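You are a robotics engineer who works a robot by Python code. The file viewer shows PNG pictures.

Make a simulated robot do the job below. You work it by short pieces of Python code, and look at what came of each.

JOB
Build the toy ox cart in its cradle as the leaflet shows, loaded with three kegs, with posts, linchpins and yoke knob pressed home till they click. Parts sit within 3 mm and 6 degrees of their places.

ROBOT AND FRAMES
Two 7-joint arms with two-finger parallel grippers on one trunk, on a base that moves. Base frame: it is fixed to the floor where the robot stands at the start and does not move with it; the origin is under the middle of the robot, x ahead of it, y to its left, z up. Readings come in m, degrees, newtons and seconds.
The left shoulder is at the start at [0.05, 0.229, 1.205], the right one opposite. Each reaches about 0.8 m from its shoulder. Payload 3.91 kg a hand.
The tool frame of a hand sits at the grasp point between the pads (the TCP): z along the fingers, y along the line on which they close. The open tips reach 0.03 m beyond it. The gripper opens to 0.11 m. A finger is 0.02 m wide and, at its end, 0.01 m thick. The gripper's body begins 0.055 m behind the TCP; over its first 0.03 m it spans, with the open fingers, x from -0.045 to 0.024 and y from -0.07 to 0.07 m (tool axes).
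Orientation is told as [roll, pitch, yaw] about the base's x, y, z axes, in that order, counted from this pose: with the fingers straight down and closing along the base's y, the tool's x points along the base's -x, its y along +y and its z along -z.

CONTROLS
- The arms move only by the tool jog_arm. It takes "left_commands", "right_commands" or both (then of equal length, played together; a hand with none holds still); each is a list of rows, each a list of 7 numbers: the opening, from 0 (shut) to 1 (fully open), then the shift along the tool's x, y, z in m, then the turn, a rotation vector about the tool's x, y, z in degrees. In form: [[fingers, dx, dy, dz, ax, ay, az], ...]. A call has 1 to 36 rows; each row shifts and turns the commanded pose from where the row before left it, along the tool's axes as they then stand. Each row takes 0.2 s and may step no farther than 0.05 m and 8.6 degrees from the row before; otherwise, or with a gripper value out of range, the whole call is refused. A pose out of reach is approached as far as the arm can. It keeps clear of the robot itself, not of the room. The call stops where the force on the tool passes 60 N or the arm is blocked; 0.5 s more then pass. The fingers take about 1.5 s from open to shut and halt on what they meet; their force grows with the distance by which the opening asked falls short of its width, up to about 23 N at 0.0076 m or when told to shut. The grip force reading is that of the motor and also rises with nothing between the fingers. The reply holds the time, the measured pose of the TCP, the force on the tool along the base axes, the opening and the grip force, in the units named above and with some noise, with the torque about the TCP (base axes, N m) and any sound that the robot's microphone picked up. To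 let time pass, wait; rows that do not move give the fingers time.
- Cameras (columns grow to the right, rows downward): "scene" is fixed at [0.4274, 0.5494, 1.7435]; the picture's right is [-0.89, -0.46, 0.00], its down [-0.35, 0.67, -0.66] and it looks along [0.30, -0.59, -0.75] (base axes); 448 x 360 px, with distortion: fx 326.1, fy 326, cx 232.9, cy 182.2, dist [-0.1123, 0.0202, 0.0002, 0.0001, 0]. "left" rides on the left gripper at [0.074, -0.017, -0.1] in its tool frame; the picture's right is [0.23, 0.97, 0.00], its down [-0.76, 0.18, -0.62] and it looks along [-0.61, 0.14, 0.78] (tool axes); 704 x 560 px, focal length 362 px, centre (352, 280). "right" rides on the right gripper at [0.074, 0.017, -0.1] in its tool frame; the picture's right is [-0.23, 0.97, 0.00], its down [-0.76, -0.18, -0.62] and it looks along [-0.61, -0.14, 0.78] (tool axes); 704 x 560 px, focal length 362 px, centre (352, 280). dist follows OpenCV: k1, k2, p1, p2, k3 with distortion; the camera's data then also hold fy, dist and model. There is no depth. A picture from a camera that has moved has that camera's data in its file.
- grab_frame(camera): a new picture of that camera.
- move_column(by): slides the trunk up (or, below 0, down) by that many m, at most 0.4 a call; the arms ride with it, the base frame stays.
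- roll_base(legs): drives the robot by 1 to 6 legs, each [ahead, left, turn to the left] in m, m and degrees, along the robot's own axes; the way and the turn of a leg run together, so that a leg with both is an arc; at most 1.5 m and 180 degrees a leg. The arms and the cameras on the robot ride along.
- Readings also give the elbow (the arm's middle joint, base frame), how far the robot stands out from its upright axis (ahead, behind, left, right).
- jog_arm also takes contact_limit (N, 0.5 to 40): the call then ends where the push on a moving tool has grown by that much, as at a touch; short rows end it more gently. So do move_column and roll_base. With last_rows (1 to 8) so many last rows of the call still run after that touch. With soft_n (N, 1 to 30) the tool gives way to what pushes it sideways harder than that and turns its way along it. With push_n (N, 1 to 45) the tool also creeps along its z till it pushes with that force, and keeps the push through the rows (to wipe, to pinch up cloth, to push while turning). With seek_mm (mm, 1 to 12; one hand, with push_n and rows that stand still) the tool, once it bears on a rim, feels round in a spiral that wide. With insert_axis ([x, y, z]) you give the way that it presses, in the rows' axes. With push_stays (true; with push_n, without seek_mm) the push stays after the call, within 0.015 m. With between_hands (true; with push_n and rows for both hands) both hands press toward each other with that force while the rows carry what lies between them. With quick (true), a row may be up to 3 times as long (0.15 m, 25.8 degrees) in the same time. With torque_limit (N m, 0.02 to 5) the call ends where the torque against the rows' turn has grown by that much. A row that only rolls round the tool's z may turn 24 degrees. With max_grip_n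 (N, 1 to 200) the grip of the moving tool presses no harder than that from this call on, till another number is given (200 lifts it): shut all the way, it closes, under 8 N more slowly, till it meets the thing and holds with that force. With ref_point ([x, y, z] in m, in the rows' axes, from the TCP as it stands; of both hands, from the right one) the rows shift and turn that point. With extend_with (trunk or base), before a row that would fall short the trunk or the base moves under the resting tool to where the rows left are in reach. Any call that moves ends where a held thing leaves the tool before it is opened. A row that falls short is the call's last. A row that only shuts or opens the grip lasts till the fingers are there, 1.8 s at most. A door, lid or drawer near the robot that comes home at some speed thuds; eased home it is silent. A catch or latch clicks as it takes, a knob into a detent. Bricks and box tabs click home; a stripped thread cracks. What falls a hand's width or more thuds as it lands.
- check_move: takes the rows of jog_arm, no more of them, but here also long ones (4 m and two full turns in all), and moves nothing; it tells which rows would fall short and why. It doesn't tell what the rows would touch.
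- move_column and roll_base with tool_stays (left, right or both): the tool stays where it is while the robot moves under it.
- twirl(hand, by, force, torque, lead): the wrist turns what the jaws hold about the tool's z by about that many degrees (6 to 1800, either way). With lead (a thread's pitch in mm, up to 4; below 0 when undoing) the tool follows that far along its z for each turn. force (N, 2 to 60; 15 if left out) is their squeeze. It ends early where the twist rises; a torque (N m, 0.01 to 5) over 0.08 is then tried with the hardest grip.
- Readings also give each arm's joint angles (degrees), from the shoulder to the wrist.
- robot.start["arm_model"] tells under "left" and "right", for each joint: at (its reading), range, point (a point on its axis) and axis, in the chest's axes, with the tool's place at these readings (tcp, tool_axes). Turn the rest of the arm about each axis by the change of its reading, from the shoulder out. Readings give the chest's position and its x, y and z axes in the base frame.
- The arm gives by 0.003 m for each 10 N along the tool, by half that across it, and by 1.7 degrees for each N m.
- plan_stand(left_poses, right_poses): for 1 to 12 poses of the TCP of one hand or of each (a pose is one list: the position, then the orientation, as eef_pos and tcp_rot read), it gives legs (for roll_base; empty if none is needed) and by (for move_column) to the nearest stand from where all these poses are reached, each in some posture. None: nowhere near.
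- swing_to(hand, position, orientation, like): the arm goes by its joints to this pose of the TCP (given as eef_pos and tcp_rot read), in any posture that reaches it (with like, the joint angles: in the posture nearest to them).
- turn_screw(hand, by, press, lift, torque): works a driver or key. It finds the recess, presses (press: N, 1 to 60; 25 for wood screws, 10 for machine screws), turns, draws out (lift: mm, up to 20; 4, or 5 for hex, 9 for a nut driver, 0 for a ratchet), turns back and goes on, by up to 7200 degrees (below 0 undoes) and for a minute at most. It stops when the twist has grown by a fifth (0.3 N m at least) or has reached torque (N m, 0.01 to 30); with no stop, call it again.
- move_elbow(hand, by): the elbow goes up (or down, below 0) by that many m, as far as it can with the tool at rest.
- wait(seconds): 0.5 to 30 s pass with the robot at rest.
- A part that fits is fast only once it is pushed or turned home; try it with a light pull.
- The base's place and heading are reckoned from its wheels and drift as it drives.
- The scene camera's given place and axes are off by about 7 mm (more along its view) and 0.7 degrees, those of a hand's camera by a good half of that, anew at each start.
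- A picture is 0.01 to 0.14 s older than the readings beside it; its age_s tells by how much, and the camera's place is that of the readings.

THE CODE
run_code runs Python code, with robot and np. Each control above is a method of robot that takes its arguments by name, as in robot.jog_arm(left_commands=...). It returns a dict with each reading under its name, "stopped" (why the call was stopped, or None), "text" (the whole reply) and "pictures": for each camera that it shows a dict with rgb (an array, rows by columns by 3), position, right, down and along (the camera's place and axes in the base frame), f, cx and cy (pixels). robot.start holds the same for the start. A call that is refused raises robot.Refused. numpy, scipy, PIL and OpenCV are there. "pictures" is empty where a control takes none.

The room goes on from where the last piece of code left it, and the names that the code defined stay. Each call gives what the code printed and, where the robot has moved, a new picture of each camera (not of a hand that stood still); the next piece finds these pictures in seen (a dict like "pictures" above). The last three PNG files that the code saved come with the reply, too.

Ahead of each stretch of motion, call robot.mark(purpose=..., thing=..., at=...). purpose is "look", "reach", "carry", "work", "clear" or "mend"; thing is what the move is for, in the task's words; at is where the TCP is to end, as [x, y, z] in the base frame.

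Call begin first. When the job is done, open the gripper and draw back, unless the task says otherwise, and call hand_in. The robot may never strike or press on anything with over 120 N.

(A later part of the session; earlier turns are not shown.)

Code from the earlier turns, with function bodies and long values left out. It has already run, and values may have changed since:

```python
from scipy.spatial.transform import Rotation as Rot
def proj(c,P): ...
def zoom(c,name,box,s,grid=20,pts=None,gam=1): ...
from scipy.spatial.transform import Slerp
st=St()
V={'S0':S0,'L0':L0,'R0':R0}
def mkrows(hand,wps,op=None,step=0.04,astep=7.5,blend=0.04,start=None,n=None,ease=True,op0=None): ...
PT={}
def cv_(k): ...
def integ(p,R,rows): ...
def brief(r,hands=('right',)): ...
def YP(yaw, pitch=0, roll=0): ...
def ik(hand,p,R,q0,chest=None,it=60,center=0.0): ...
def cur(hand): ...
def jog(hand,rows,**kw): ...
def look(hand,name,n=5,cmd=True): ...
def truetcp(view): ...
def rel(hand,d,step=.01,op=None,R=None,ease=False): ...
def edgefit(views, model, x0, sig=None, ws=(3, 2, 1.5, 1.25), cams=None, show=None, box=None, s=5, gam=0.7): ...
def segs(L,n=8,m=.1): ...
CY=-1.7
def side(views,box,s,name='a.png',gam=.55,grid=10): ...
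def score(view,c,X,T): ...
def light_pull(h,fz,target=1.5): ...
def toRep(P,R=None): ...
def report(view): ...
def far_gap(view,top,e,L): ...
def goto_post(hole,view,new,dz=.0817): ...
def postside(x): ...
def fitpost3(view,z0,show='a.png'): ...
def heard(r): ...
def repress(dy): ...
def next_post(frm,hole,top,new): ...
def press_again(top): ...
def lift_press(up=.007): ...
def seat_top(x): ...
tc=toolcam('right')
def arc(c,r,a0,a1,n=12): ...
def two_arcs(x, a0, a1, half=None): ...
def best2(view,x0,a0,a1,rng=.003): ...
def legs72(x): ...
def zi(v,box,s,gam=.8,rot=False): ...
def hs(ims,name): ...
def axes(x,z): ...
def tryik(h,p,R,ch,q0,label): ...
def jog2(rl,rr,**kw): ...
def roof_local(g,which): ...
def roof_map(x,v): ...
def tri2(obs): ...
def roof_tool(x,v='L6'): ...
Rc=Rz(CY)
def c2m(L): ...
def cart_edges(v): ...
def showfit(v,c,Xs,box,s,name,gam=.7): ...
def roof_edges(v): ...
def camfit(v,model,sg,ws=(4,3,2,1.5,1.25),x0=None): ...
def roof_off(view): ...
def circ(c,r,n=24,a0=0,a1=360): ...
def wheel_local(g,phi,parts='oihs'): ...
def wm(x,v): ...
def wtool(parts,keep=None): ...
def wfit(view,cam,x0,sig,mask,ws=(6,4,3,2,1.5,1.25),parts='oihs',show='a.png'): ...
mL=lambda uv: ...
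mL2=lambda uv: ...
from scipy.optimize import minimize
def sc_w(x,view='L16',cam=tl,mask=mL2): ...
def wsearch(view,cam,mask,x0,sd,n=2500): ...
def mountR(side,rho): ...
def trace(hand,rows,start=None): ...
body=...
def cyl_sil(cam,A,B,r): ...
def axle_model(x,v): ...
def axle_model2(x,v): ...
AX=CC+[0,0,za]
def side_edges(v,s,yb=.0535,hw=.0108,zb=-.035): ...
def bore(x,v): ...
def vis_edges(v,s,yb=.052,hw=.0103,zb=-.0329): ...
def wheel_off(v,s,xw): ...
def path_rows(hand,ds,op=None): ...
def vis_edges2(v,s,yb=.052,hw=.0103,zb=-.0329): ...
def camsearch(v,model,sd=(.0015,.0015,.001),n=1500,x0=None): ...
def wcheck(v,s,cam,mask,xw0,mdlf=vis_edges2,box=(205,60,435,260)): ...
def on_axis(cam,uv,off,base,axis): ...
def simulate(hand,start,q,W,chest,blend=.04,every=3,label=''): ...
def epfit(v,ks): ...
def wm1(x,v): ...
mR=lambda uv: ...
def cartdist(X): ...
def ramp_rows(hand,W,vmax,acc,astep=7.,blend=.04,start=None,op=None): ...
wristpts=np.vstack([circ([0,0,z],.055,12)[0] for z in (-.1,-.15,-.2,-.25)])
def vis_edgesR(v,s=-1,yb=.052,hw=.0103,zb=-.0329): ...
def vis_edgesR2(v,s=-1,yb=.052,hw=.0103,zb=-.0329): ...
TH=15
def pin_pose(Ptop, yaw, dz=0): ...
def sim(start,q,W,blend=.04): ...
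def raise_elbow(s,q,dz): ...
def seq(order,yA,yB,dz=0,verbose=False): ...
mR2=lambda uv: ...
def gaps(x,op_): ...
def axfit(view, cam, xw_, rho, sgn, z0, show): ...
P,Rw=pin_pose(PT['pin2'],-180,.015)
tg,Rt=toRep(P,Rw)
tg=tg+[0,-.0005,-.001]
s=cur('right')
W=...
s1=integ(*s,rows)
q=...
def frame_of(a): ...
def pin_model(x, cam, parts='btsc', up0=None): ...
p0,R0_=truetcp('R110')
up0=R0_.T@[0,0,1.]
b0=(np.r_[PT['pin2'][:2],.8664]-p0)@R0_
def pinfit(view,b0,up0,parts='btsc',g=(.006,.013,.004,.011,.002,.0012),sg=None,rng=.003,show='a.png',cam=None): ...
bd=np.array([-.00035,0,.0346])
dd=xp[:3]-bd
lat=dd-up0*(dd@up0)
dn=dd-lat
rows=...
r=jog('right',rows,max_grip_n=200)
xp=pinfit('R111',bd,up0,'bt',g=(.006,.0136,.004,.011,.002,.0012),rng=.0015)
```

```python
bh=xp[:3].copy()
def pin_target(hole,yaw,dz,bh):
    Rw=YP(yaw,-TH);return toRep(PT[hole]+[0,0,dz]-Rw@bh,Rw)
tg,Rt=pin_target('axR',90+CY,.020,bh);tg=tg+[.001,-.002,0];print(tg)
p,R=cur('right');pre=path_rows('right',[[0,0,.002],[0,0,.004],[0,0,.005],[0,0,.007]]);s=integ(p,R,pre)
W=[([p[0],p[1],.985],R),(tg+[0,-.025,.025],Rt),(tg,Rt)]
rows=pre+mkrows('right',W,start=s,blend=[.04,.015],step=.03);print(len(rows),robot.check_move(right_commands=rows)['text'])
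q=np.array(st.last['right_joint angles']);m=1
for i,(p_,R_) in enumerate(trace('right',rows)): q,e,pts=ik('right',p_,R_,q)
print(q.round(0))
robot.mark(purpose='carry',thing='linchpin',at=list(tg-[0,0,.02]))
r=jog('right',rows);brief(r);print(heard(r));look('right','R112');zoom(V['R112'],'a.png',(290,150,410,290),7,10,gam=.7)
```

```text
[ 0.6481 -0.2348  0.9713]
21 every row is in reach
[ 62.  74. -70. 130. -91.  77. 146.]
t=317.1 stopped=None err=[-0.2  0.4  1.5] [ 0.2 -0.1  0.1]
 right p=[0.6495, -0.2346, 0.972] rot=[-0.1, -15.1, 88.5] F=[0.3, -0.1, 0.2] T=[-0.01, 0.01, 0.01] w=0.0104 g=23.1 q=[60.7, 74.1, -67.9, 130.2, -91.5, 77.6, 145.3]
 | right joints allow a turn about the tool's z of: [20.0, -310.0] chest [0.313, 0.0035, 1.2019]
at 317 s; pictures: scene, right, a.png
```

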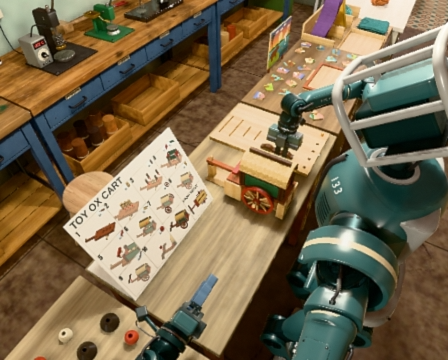

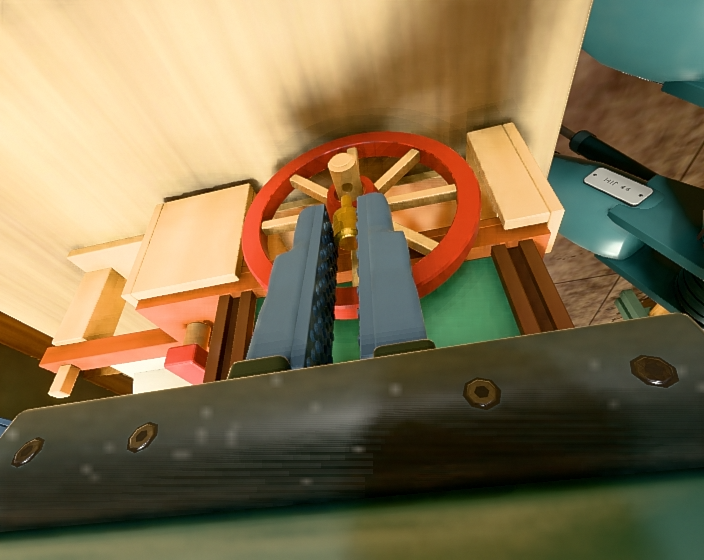

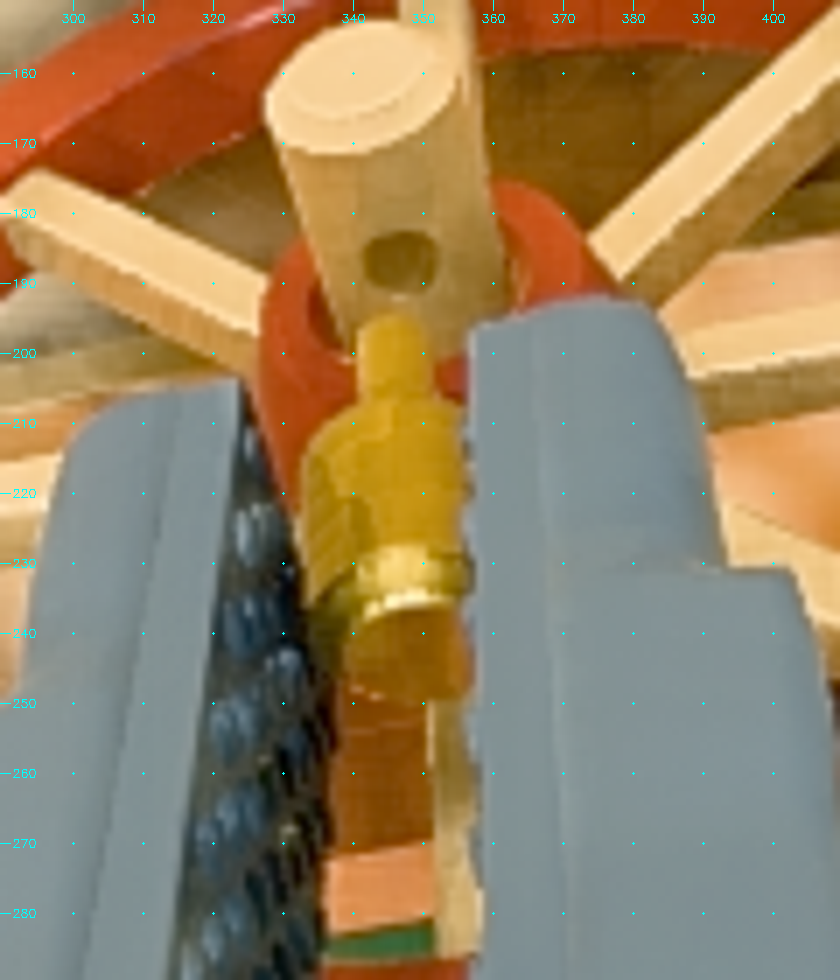

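```python
def hub_model(x,cam,sgn,mask=None):
    # map frame, cart axes; x: dx,dy,dz of the axle, wheel face y, wheel tilt about x and z, hole radius
    m=lambda q:(np.array(q,float)+x[:3])@Rc.T+AX;X=[];T=[]
    def addc(X_,closed=True):
        T_=np.roll(X_,-1,0)-np.roll(X_,1,0);T_/=np.linalg.norm(T_,axis=1)[:,None];return X_,T_
    t=np.linspace(0,2*np.pi,14,endpoint=False);rh=x[6]
    a=addc(m(np.c_[rh*np.cos(t),sgn*.0855+rh*np.sin(t),np.sqrt(.006**2-(rh*np.cos(t))**2)]));X.append(a[0]);T.append(a[1])
    a=addc(m(np.c_[.0044*np.cos(t),0*t+sgn*.0957,.0044*np.sin(t)]));X.append(a[0]);T.append(a[1])
    a=segs(cyl_sil(cam,m([0,sgn*.084,0]),m([0,sgn*.093,0]),.00595),5,.05);X.append(a[0]);T.append(a[1])
    t=np.linspace(0,2*np.pi,48,endpoint=False);Rw_=Rot.from_rotvec([x[4],0,x[5]]).as_matrix()
    for r_,dy,lo,hi in ((.0475,0,-2,.75),(.0575,-.0007,-2,.1),(.0575,-.0093,.3,.8)):
        a=addc(m(np.c_[r_*np.cos(t),0*t+sgn*dy,r_*np.sin(t)]@Rw_.T+[0,sgn*x[3],-.00045]));k=(np.sin(t)>lo)&(np.sin(t)<hi);X.append(a[0][k]);T.append(a[1][k])
    return np.vstack(X),np.vstack(T)
def holefit(view,sgn,show='b.png',keepf=None,x0=None):
    cam=cv_(view);x0=np.array([0,0,0,.0695,0,0,.00235]) if x0 is None else np.array(x0);uv=proj(cam,hub_model(x0,cam,sgn)[0])
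    keep=~((uv[:,0]>255)&(uv[:,0]<425)&(uv[:,1]>198))&(uv[:,1]<320)
    if keepf: keep&=keepf(uv)
    f=lambda x,v=0:[a[keep] for a in hub_model(x,cam,sgn)]
    rg=np.random.default_rng(0);g=lambda t:-score(view,cam,*f(x0+np.r_[t*1e-3,0,0,0]))
    res=sorted([(g(t),tuple(t)) for t in rg.normal(size=(1500,4))*[1.8,1.8,.8,.4]]);o_=min([minimize(g,t,method='Nelder-Mead',options=dict(initial_simplex=np.vstack([t,t+np.eye(4)*.3]),maxfev=250)) for s_,t in res[:4]],key=lambda o:o.fun)
    x,sd=edgefit([view],f,x0+np.r_[o_.x*1e-3,0,0,0],[.002,.002,.002,.001,.02,.02,.0002],ws=(1.5,1.25,1),cams={view:cam},show=show,gam=.8);print(view,'axle',(x*1e3).round(2),'sd',(sd[:3]*1e3).round(2))
    return (np.array([0,sgn*.0855,.006])+x[:3])@Rc.T+AX,x
def pin_off(view,H,xp,up0):
    p,R=truetcp(view);F=Rot.from_rotvec([xp[3],xp[4],0]).as_matrix()@frame_of(up0);tip=p+R@(xp[:3]-F[:,2]*xp[8]);d=(H-tip)@Rc;print('hole - tip, cart axes mm',(d*1e3).round(2),'pin axis',((R@F[:,2])@Rc).round(3));return d
xp1=pinfit('R112',bh,up0,'Btke',g=(.006,.0137,.0039,.0125,.002,.0014),sg=[.0003,.0002,.0003,.01,.01,.0001,.0003,.0003,.002,.0003,.0005],rng=0)
H,xh_=holefit('R112',-1);d=pin_off('R112',H,xp1,up0)
```

```text
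R112 pin [-0.34 -0.15 34.6   1.8  -0.5   5.99 13.69  3.84 12.21  2.22  1.59] tilt [ 0.1  -0.03]
R112 axle [ 0.9  -0.76  0.7  69.91  0.05 -3.42  2.38] sd [0.08 0.27 0.34]
hole - tip, cart axes mm [-0.6   0.95 -7.38] pin axis [ 0.003 -0.005  1.   ]
at 317 s; pictures: a.png, b.png
```

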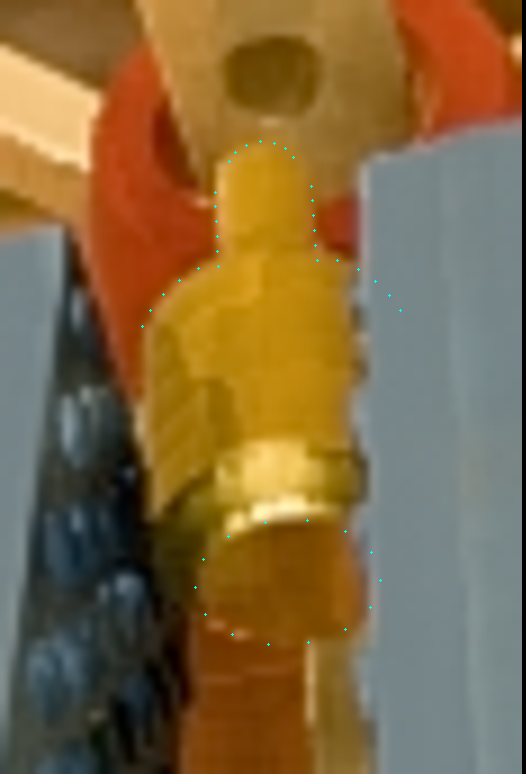

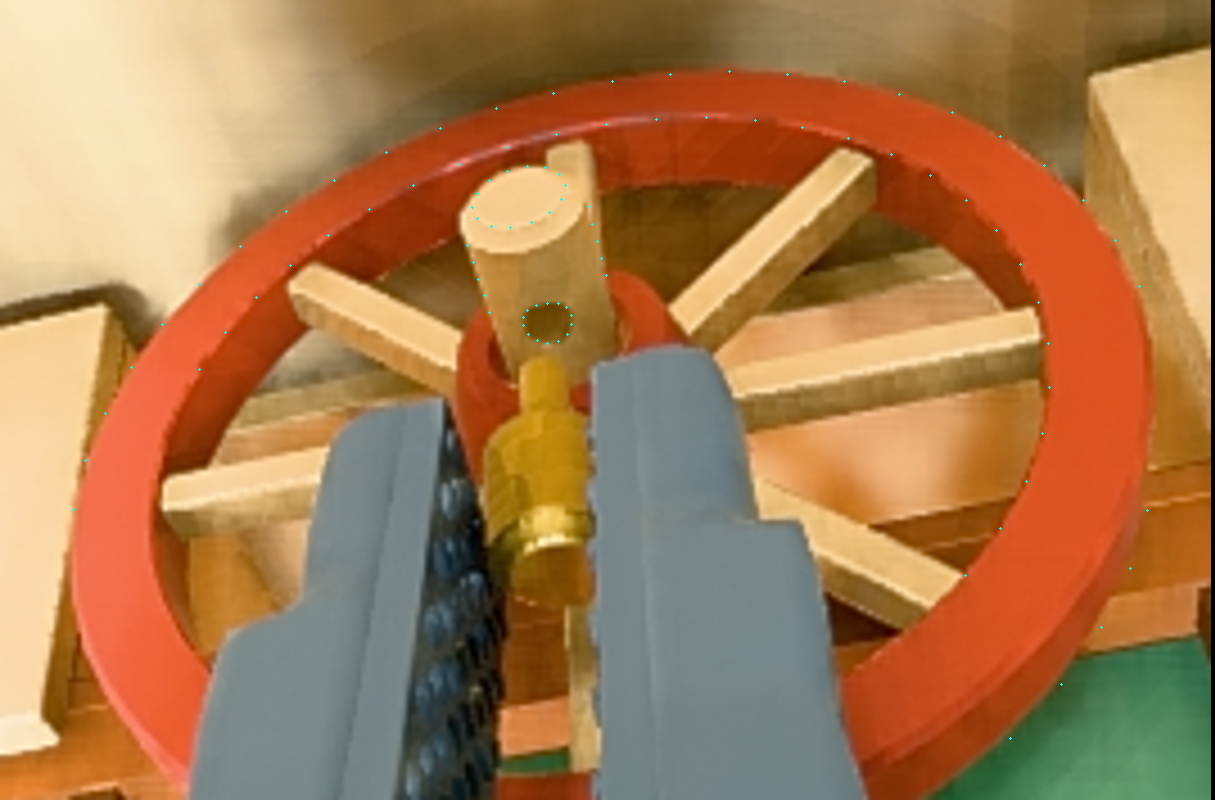

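```python
r=jog('right',rel('right',Rc@(d+[0,0,.0022]),step=.003)+[[0,0,0,0,0,0,0]]);brief(r);look('right','R113')
hid=lambda uv:~((np.abs(uv[:,0]-346)<7)&(uv[:,1]>192.5))
H,xh_=holefit('R113',-1,keepf=hid,x0=xh_);d=pin_off('R113',H,xp1,up0);zoom(V['R113'],'a.png',(320,170,370,220),16,10,gam=.7)
```

```text
t=317.8 stopped=None err=[2.1 0.2 0.7] [ 0.2 -0.1  0. ]
 right p=[0.6488, -0.2347, 0.9675] rot=[-0.1, -15.2, 88.5] F=[0.0, 0.7, -0.2] T=[-0.01, 0.01, -0.01] w=0.0104 g=22.9 q=[60.1, 74.0, -68.3, 130.0, -92.2, 77.0, 145.2]
 | right joints allow a turn about the tool's z of: [20.0, -310.0] chest [0.313, 0.0034, 1.2019]
R113 axle [ 0.93  0.11 -0.45 69.77 -4.93 -4.2   2.38] sd [0.09 0.25 0.31]
hole - tip, cart axes mm [-0.72  1.23 -3.34] pin axis [ 0.004 -0.007  1.   ]
at 318 s; pictures: scene, right, b.png, a.png
```

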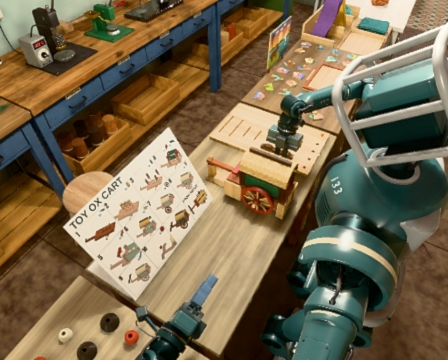

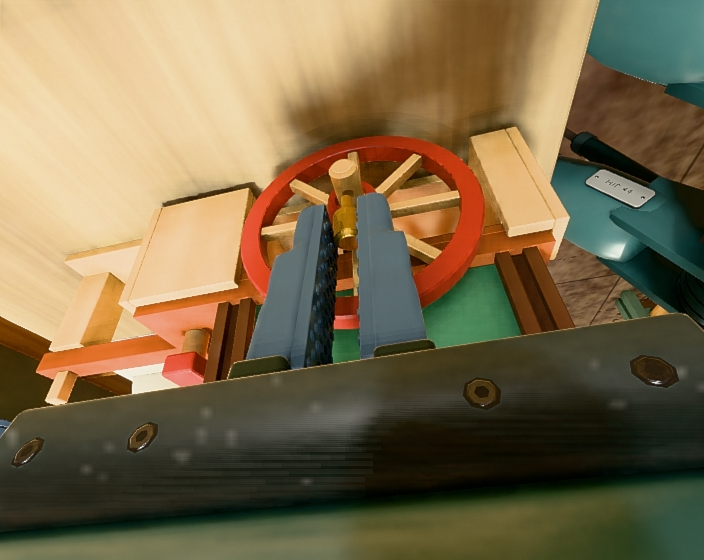

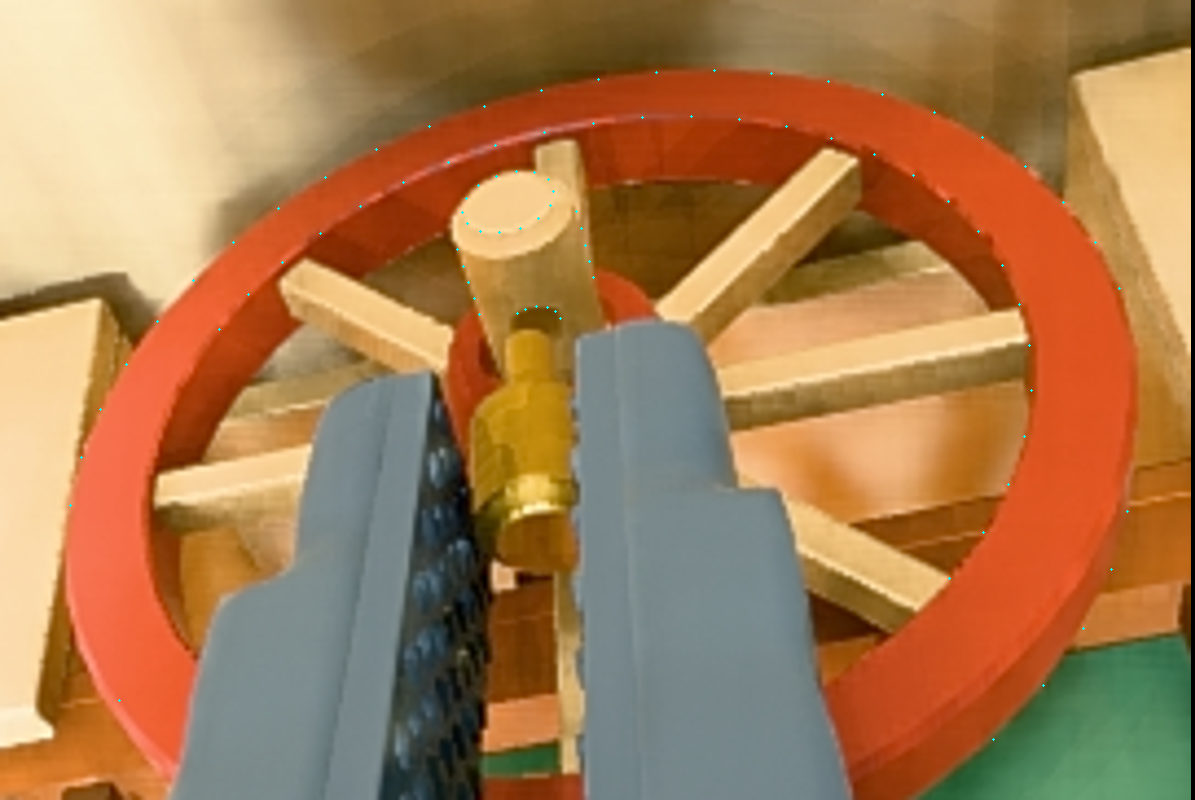

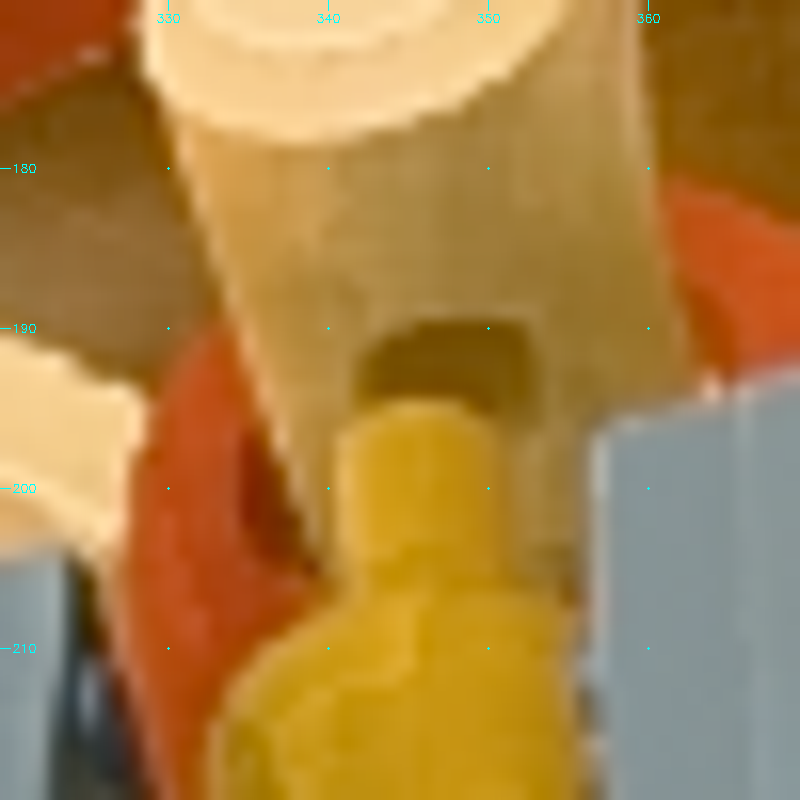

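```python
r=jog('right',rel('right',Rc@[-.0007,.0011,-.0018],step=.003)+[[0,0,0,0,0,0,0]]);brief(r);look('right','R114')
H,xh_=holefit('R114',-1,keepf=hid,x0=xh_);d=pin_off('R114',H,xp1,up0);zoom(V['R114'],'a.png',(320,170,370,220),16,10,gam=.7)
```

```text
t=318.4 stopped=None err=[-0.2  0.4  1.7] [0.2 0.  0.2]
 right p=[0.6479, -0.2339, 0.9663] rot=[0.0, -15.2, 88.5] F=[-0.3, 0.3, 0.4] T=[0.0, 0.0, 0.0] w=0.0104 g=23.7 q=[59.8, 73.9, -68.4, 130.2, -92.5, 76.8, 145.5]
 | right joints allow a turn about the tool's z of: [20.0, -310.0] chest [0.313, 0.0035, 1.2019]
R114 axle [ 0.9  -0.54  0.94 69.74 -2.01 -1.59  2.42] sd [0.08 0.25 0.29]
hole - tip, cart axes mm [ 0.91 -0.46 -0.68] pin axis [ 0.005 -0.007  1.   ]
at 318 s; pictures: scene, b.png, a.png
```

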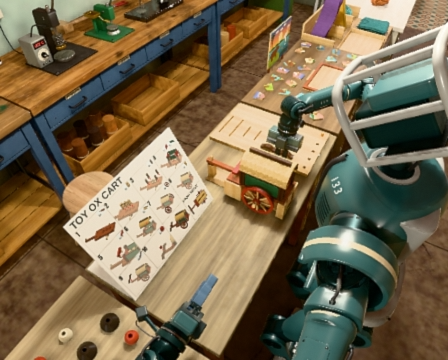

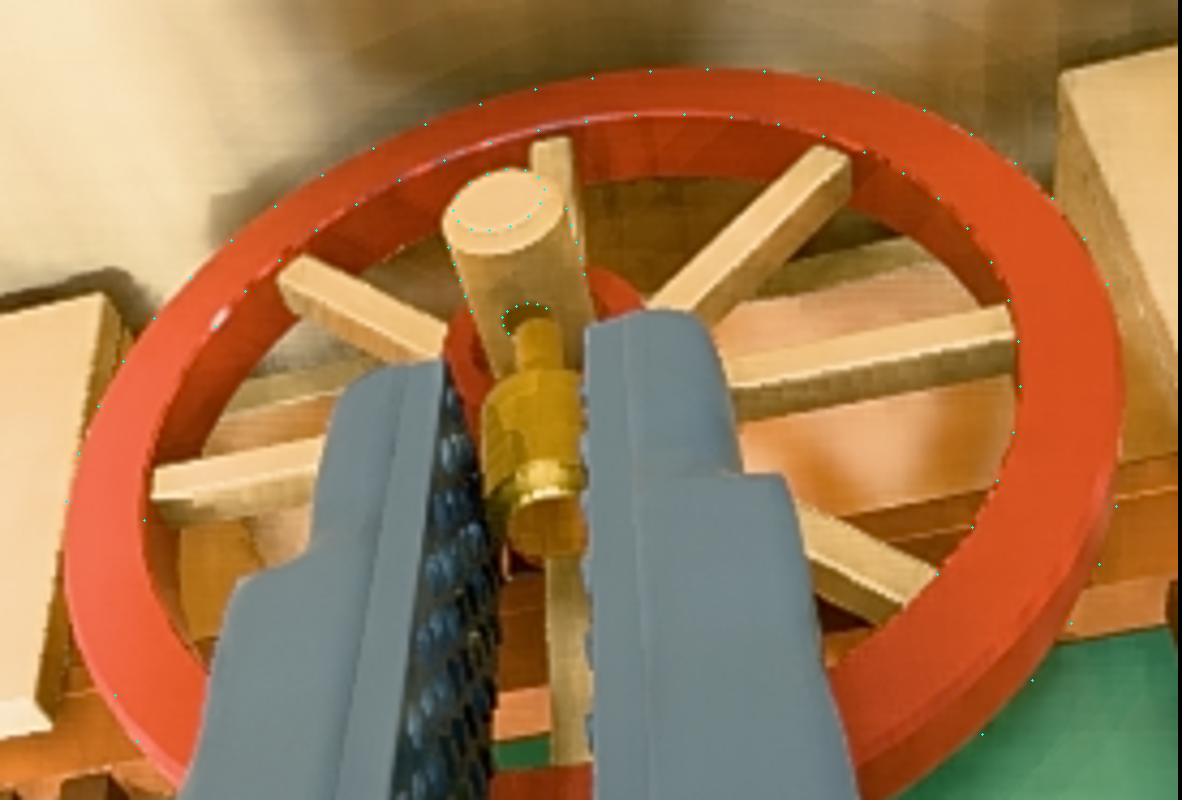

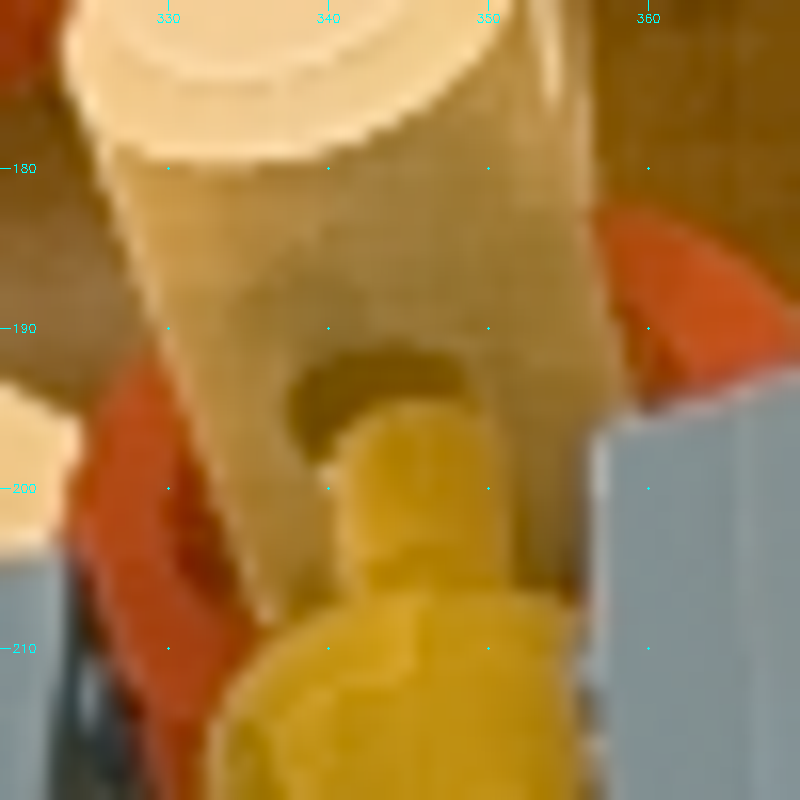

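```python
r=jog('right',rel('right',Rc@[.0007,-.0001,0],step=.003));brief(r);look('right','R115')
H,xh_=holefit('R115',-1,keepf=hid,x0=xh_);d=pin_off('R115',H,xp1,up0);zoom(V['R115'],'a.png',(320,170,370,220),16,10,gam=.7)
```

```text
t=318.7 stopped=None err=[-0.8  0.5  1.8] [0.2 0.  0.2]
 right p=[0.648, -0.234, 0.9664] rot=[-0.1, -15.2, 88.5] F=[0.8, 0.5, 0.6] T=[-0.03, 0.01, 0.02] w=0.0104 g=22.7 q=[59.8, 73.9, -68.4, 130.2, -92.5, 76.8, 145.5]
 | right joints allow a turn about the tool's z of: [20.0, -310.0] chest [0.313, 0.0035, 1.2019]
R115 axle [ 0.89 -0.28  0.34 69.84 -1.5  -3.    2.4 ] sd [0.08 0.24 0.28]
hole - tip, cart axes mm [ 0.54 -0.14 -1.34] pin axis [ 0.004 -0.007  1.   ]
at 319 s; pictures: scene, b.png, a.png
```

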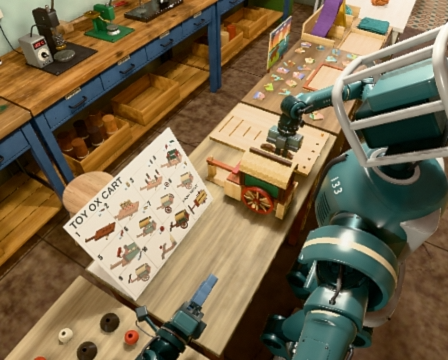

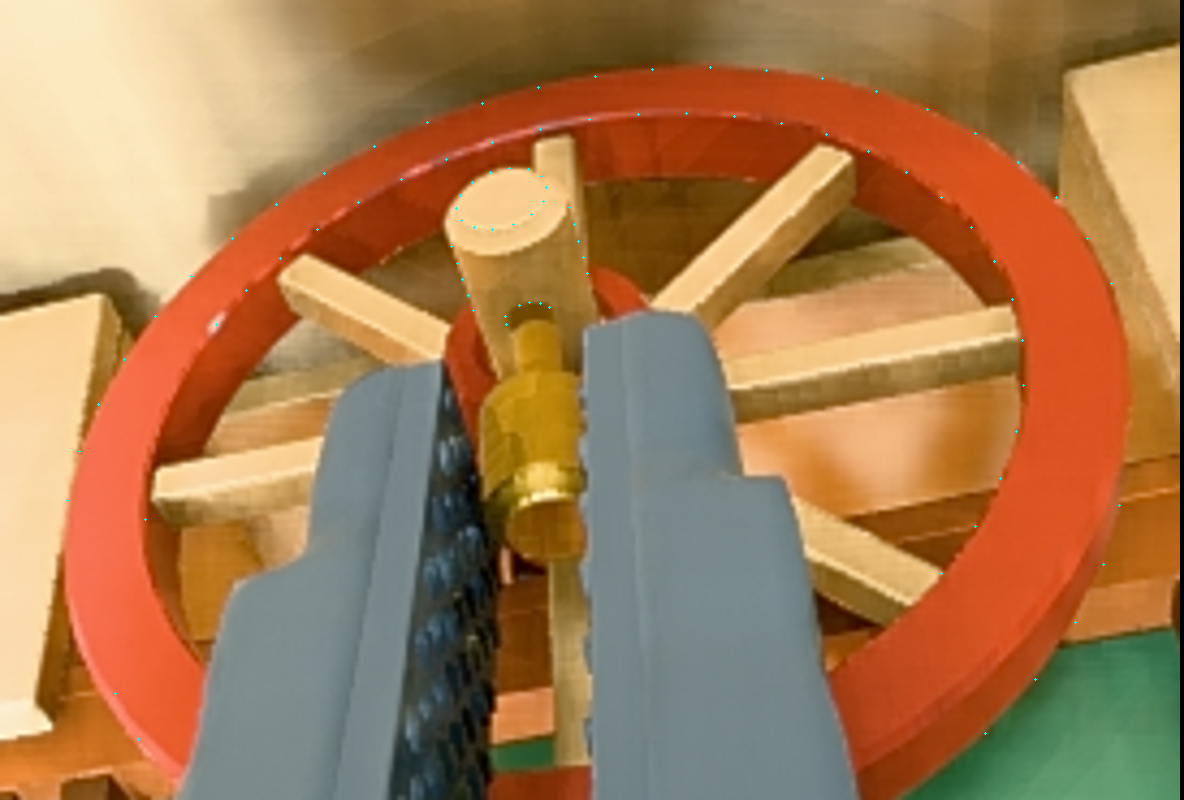

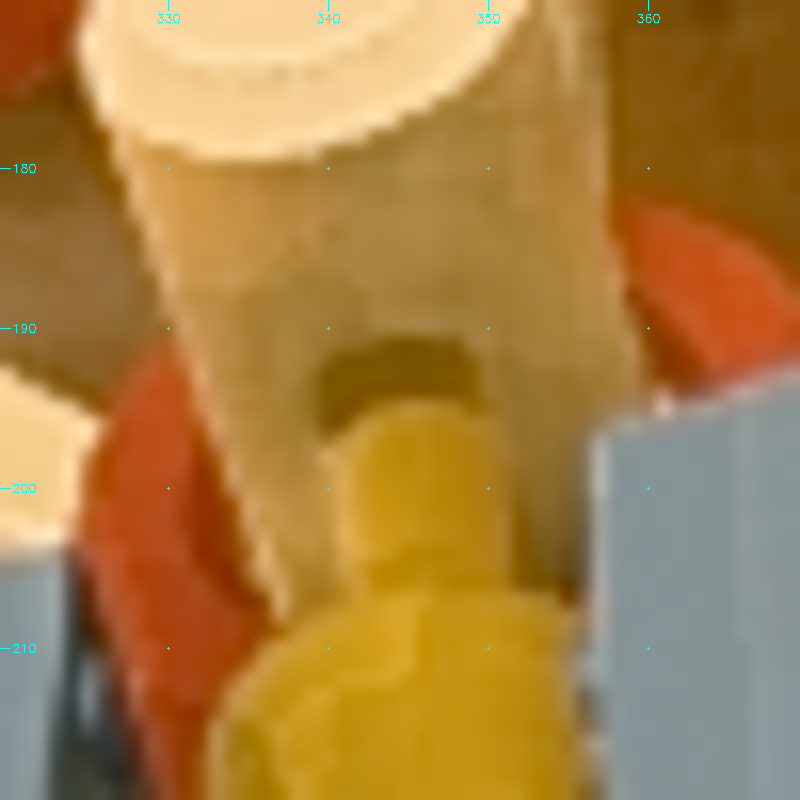

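```python
robot.mark(purpose='work',thing='linchpin',at=[.648,-.234,.953])
c0=st.cmd['right'];rows=path_rows('right',[Rc@[.0005,0,-.0003]]+[[0,0,-.0009]]*3+[[0,0,0]]*3);r=jog('right',rows);st.cmd['right']=integ(*c0,rows);brief(r);look('right','R116',cmd=False)
H,xh_=holefit('R116',-1,keepf=hid,x0=xh_);d=pin_off('R116',H,xp1,up0);side(['R115','R116'],(320,170,370,260),10,'a.png',gam=.7)
```

```text
t=320.2 stopped=None err=[ 1.1 -0.   0. ] [ 0.1 -0.   0.1]
 right p=[0.6491, -0.233, 0.9621] rot=[0.0, -15.2, 88.5] F=[0.5, 0.7, 0.1] T=[-0.03, 0.01, 0.01] w=0.0104 g=22.8 q=[59.5, 73.7, -68.7, 129.9, -93.0, 76.4, 145.4]
 | left_mean force: [-0.13, -0.22, -0.22]
 | right_mean force: [-0.13, 0.23, 0.16]
 | right joints allow a turn about the tool's z of: [20.0, -310.0] chest [0.313, 0.0035, 1.2019]
R116 axle [ 1.87 -0.5  -0.16 69.97 -2.29 -3.97  2.4 ] sd [0.09 0.24 0.27]
hole - tip, cart axes mm [-0.15 -0.5   2.06] pin axis [ 0.005 -0.006  1.   ]
at 320 s; pictures: scene, right, b.png, a.png
```

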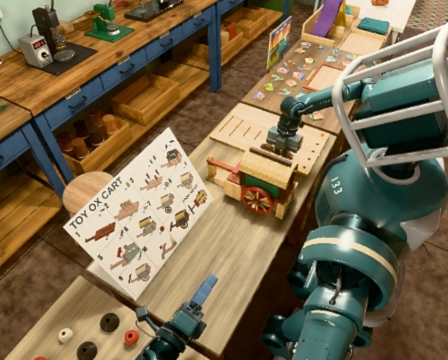

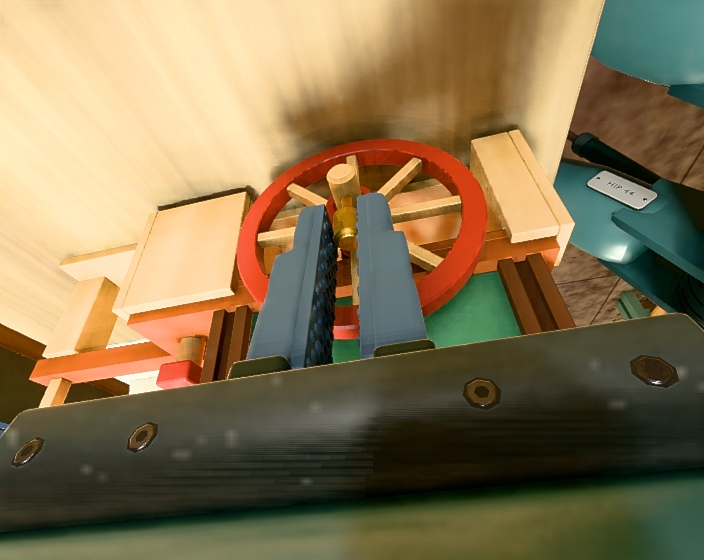

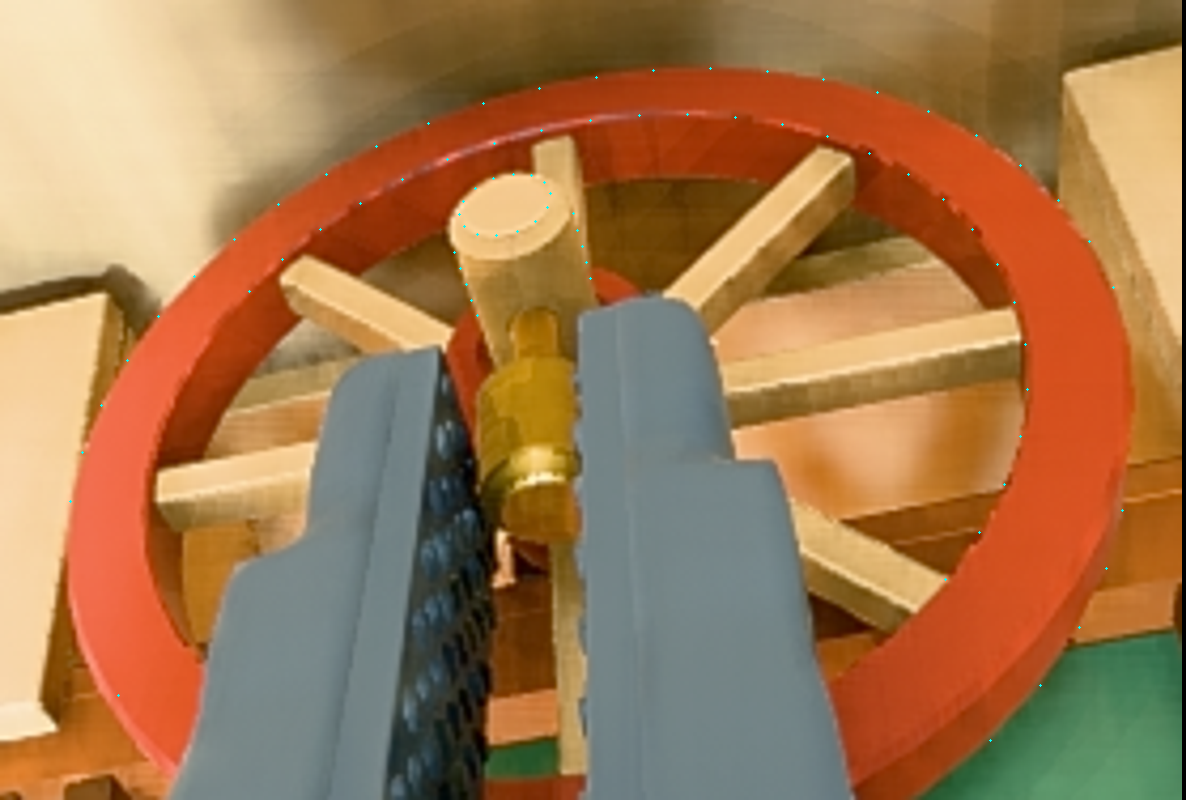

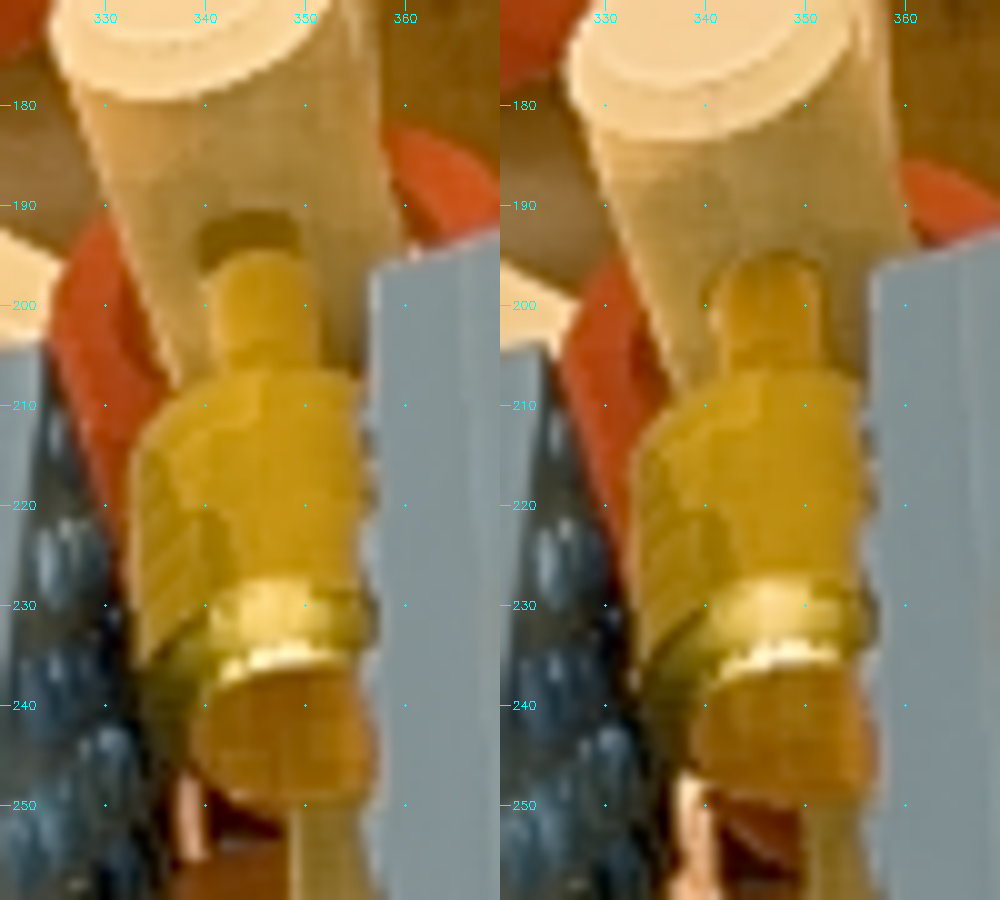

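```python
c0=st.cmd['right'];rows=path_rows('right',[[0,0,-.0015]]*6+[[0,0,-.001]]*3+[[0,0,0]]*3);r=jog('right',rows,contact_limit=9)
if not r['stopped']: st.cmd['right']=integ(*c0,rows)
brief(r);look('right','R117',cmd=False);side(['R116','R117'],(320,170,370,260),10,'a.png',gam=.7)
```

```text
t=322.8 stopped=None err=[ 0.2 -0.1  2.6] [ 0.2 -0.1  0.1]
 right p=[0.6494, -0.2337, 0.9519] rot=[-0.2, -15.2, 88.6] F=[0.7, -0.8, 6.0] T=[0.02, -0.02, 0.0] w=0.0104 g=23.0 q=[58.2, 73.5, -69.4, 129.5, -94.5, 75.1, 145.0]
 | left_mean force: [0.05, -0.09, -0.2]
 | right_mean force: [-0.16, -0.45, 5.94]
 | right joints allow a turn about the tool's z of: [20.0, -310.0]
 | heard: snap chest [0.3127, 0.0036, 1.2019]
at 323 s; pictures: scene, right, a.png
```

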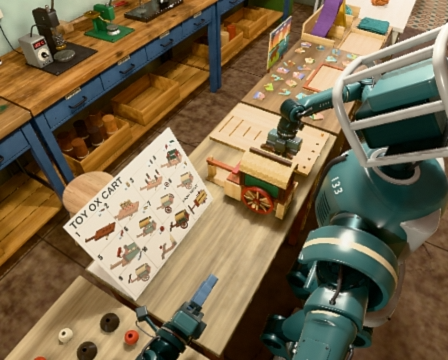

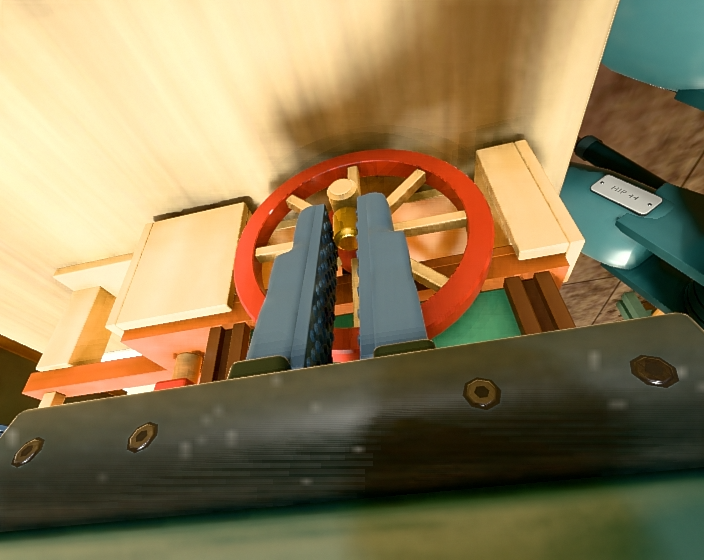

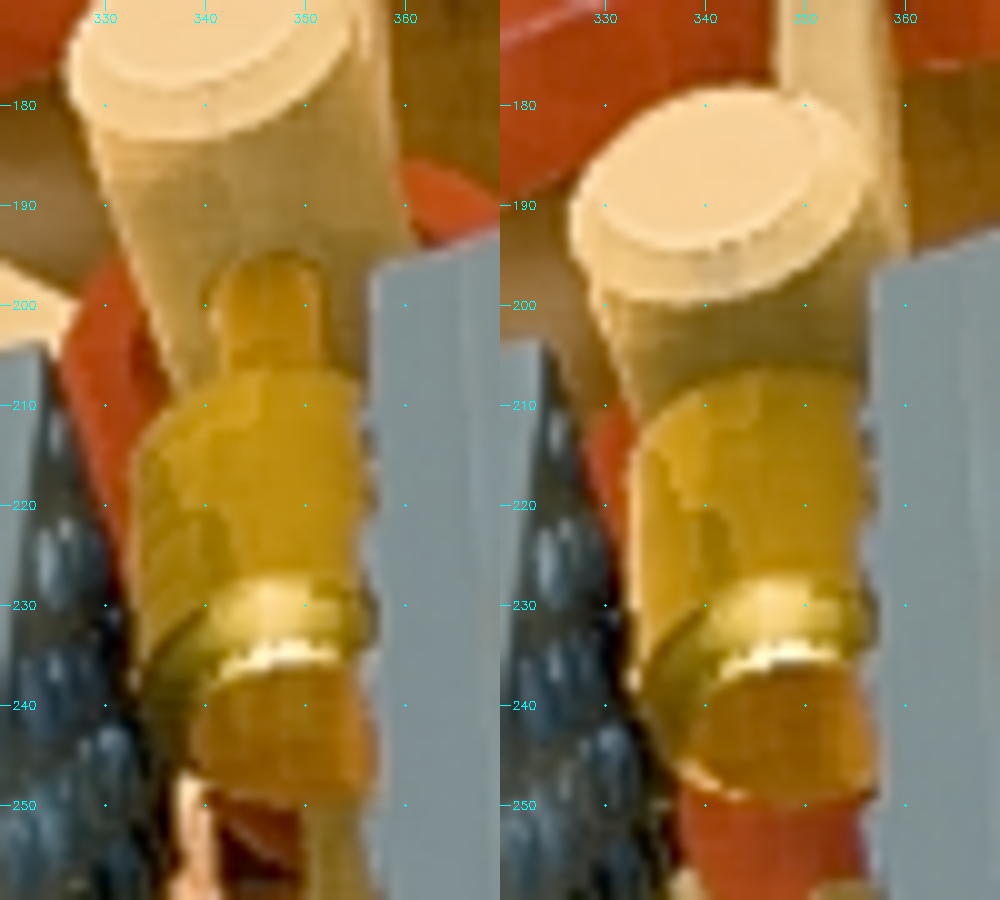

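```python
from PIL import Image
for cname in ['right','scene','left']:
    g=robot.grab_frame(camera=cname)
    Image.fromarray(g['pictures'][cname]['rgb']).save(cname+'_now.png')
print(st.last['text'])
print(st.cmd['right'],st.open)
```

```text
time: 322.8
left_eef_pos: [0.6152, 0.3171, 1.0483]
left_tcp_rot: [89.8, 20.1, 178.3]
left_ft_force: [-0.4, 0.4, 0.1]
left_mean force: [0.05, -0.09, -0.2]
left_ft_torque: [-0.02, 0.01, 0.0]
left_gripper_width: 0.0545
left_finger_force: 0.1
left_joint angles: [72.5, 93.4, -102.4, 104.0, -1.9, 80.8, -49.7]
left_elbow: [0.3617, 0.5477, 1.1961]
right_eef_pos: [0.6494, -0.2337, 0.9519]
right_tcp_rot: [-0.2, -15.2, 88.6]
right_ft_force: [0.7, -0.8, 6.0]
right_mean force: [-0.16, -0.45, 5.94]
right_ft_torque: [0.02, -0.02, 0.0]
right_gripper_width: 0.0104
right_finger_force: 23.0
right_joint angles: [58.2, 73.5, -69.4, 129.5, -94.5, 75.1, 145.0]
right_elbow: [0.4583, -0.516, 1.1525]
right joints allow a turn about the tool's z of: [20.0, -310.0]
trunk travel left (down, up): [-0.421, 0.082]
robot x, y, heading: [0.3105, 0.0046, 0.3]
stands out: [0.405, 0.295, 0.592, 0.586]
chest position: [0.3127, 0.0036, 1.2019]
chest axes: [[1.0, 0.0038, 0.0004], [-0.0038, 1.0, -0.0001], [-0.0004, 0.0001, 1.0]]
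heard: snap
(array([ 0.648 , -0.2329,  0.9493]), array([[-0.0273, -0.9996,  0.0073],
       [-0.9655,  0.0282,  0.2587],
       [-0.2588,  0.    , -0.9659]])) {'left': 0.5, 'right': 0.0}
at 323 s; pictures: right_now.png, scene_now.png, left_now.png
```

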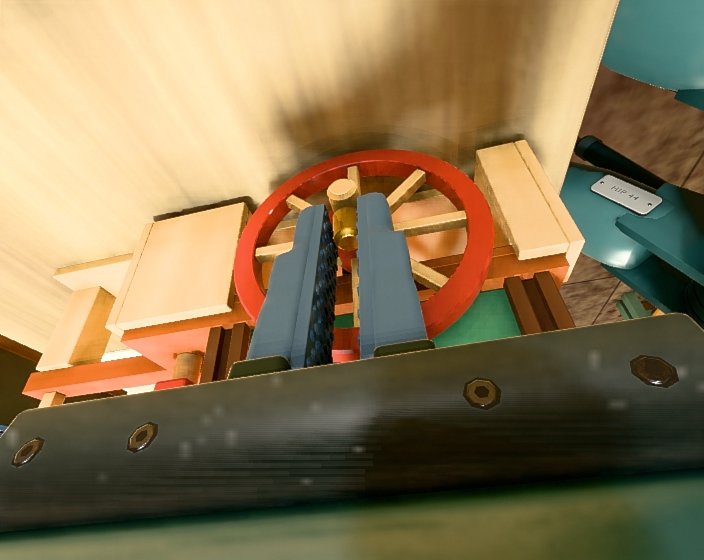

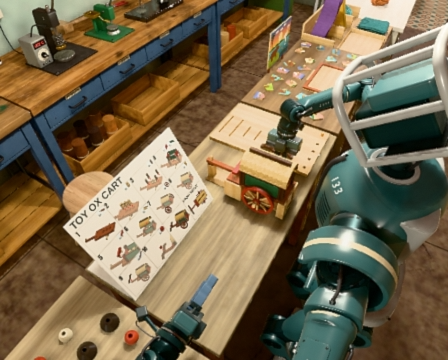

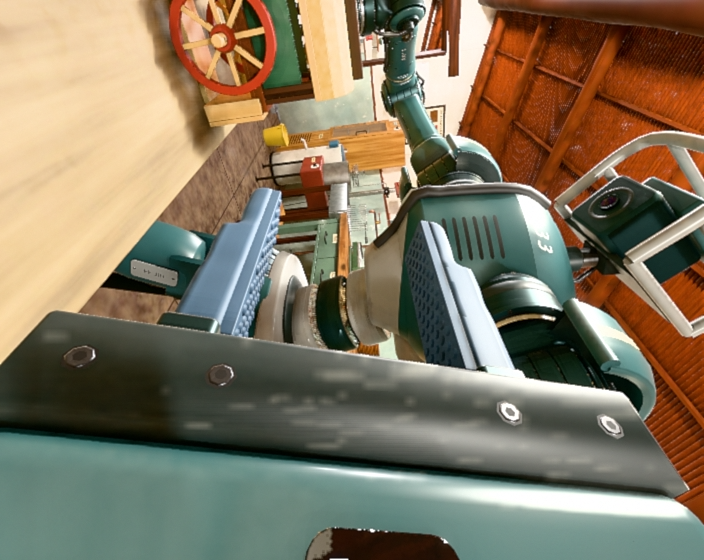

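```python
p,R=cur('right')
robot.mark(purpose='work',thing='linchpin',at=list(map(float,p+[0,0,.003])))
r=light_pull('right',5.9,1.1);brief(r)
look('right','R118');hs([zi('R117',(290,150,410,290),5),zi('R118',(290,150,410,290),5)],'a.png')
```

```text
pull [0.17, 0.22, -2.7] [0.6495, -0.2336, 0.9521] []
t=323.9 stopped=None err=[0.9 0.5 1.1] [ 0.1 -0.1  0.1]
 right p=[0.6495, -0.2336, 0.9521] rot=[0.1, -15.1, 88.5] F=[0.4, 0.0, -1.8] T=[-0.05, -0.02, 0.01] w=0.0104 g=23.3 q=[58.3, 73.4, -69.3, 129.5, -94.5, 75.4, 145.2]
 | left_mean force: [0.09, -0.42, -0.68]
 | right_mean force: [0.17, 0.22, -2.7]
 | right joints allow a turn about the tool's z of: [20.0, -310.0] chest [0.3131, 0.0034, 1.2019]
at 324 s; pictures: scene, tmp.png, a.png
```

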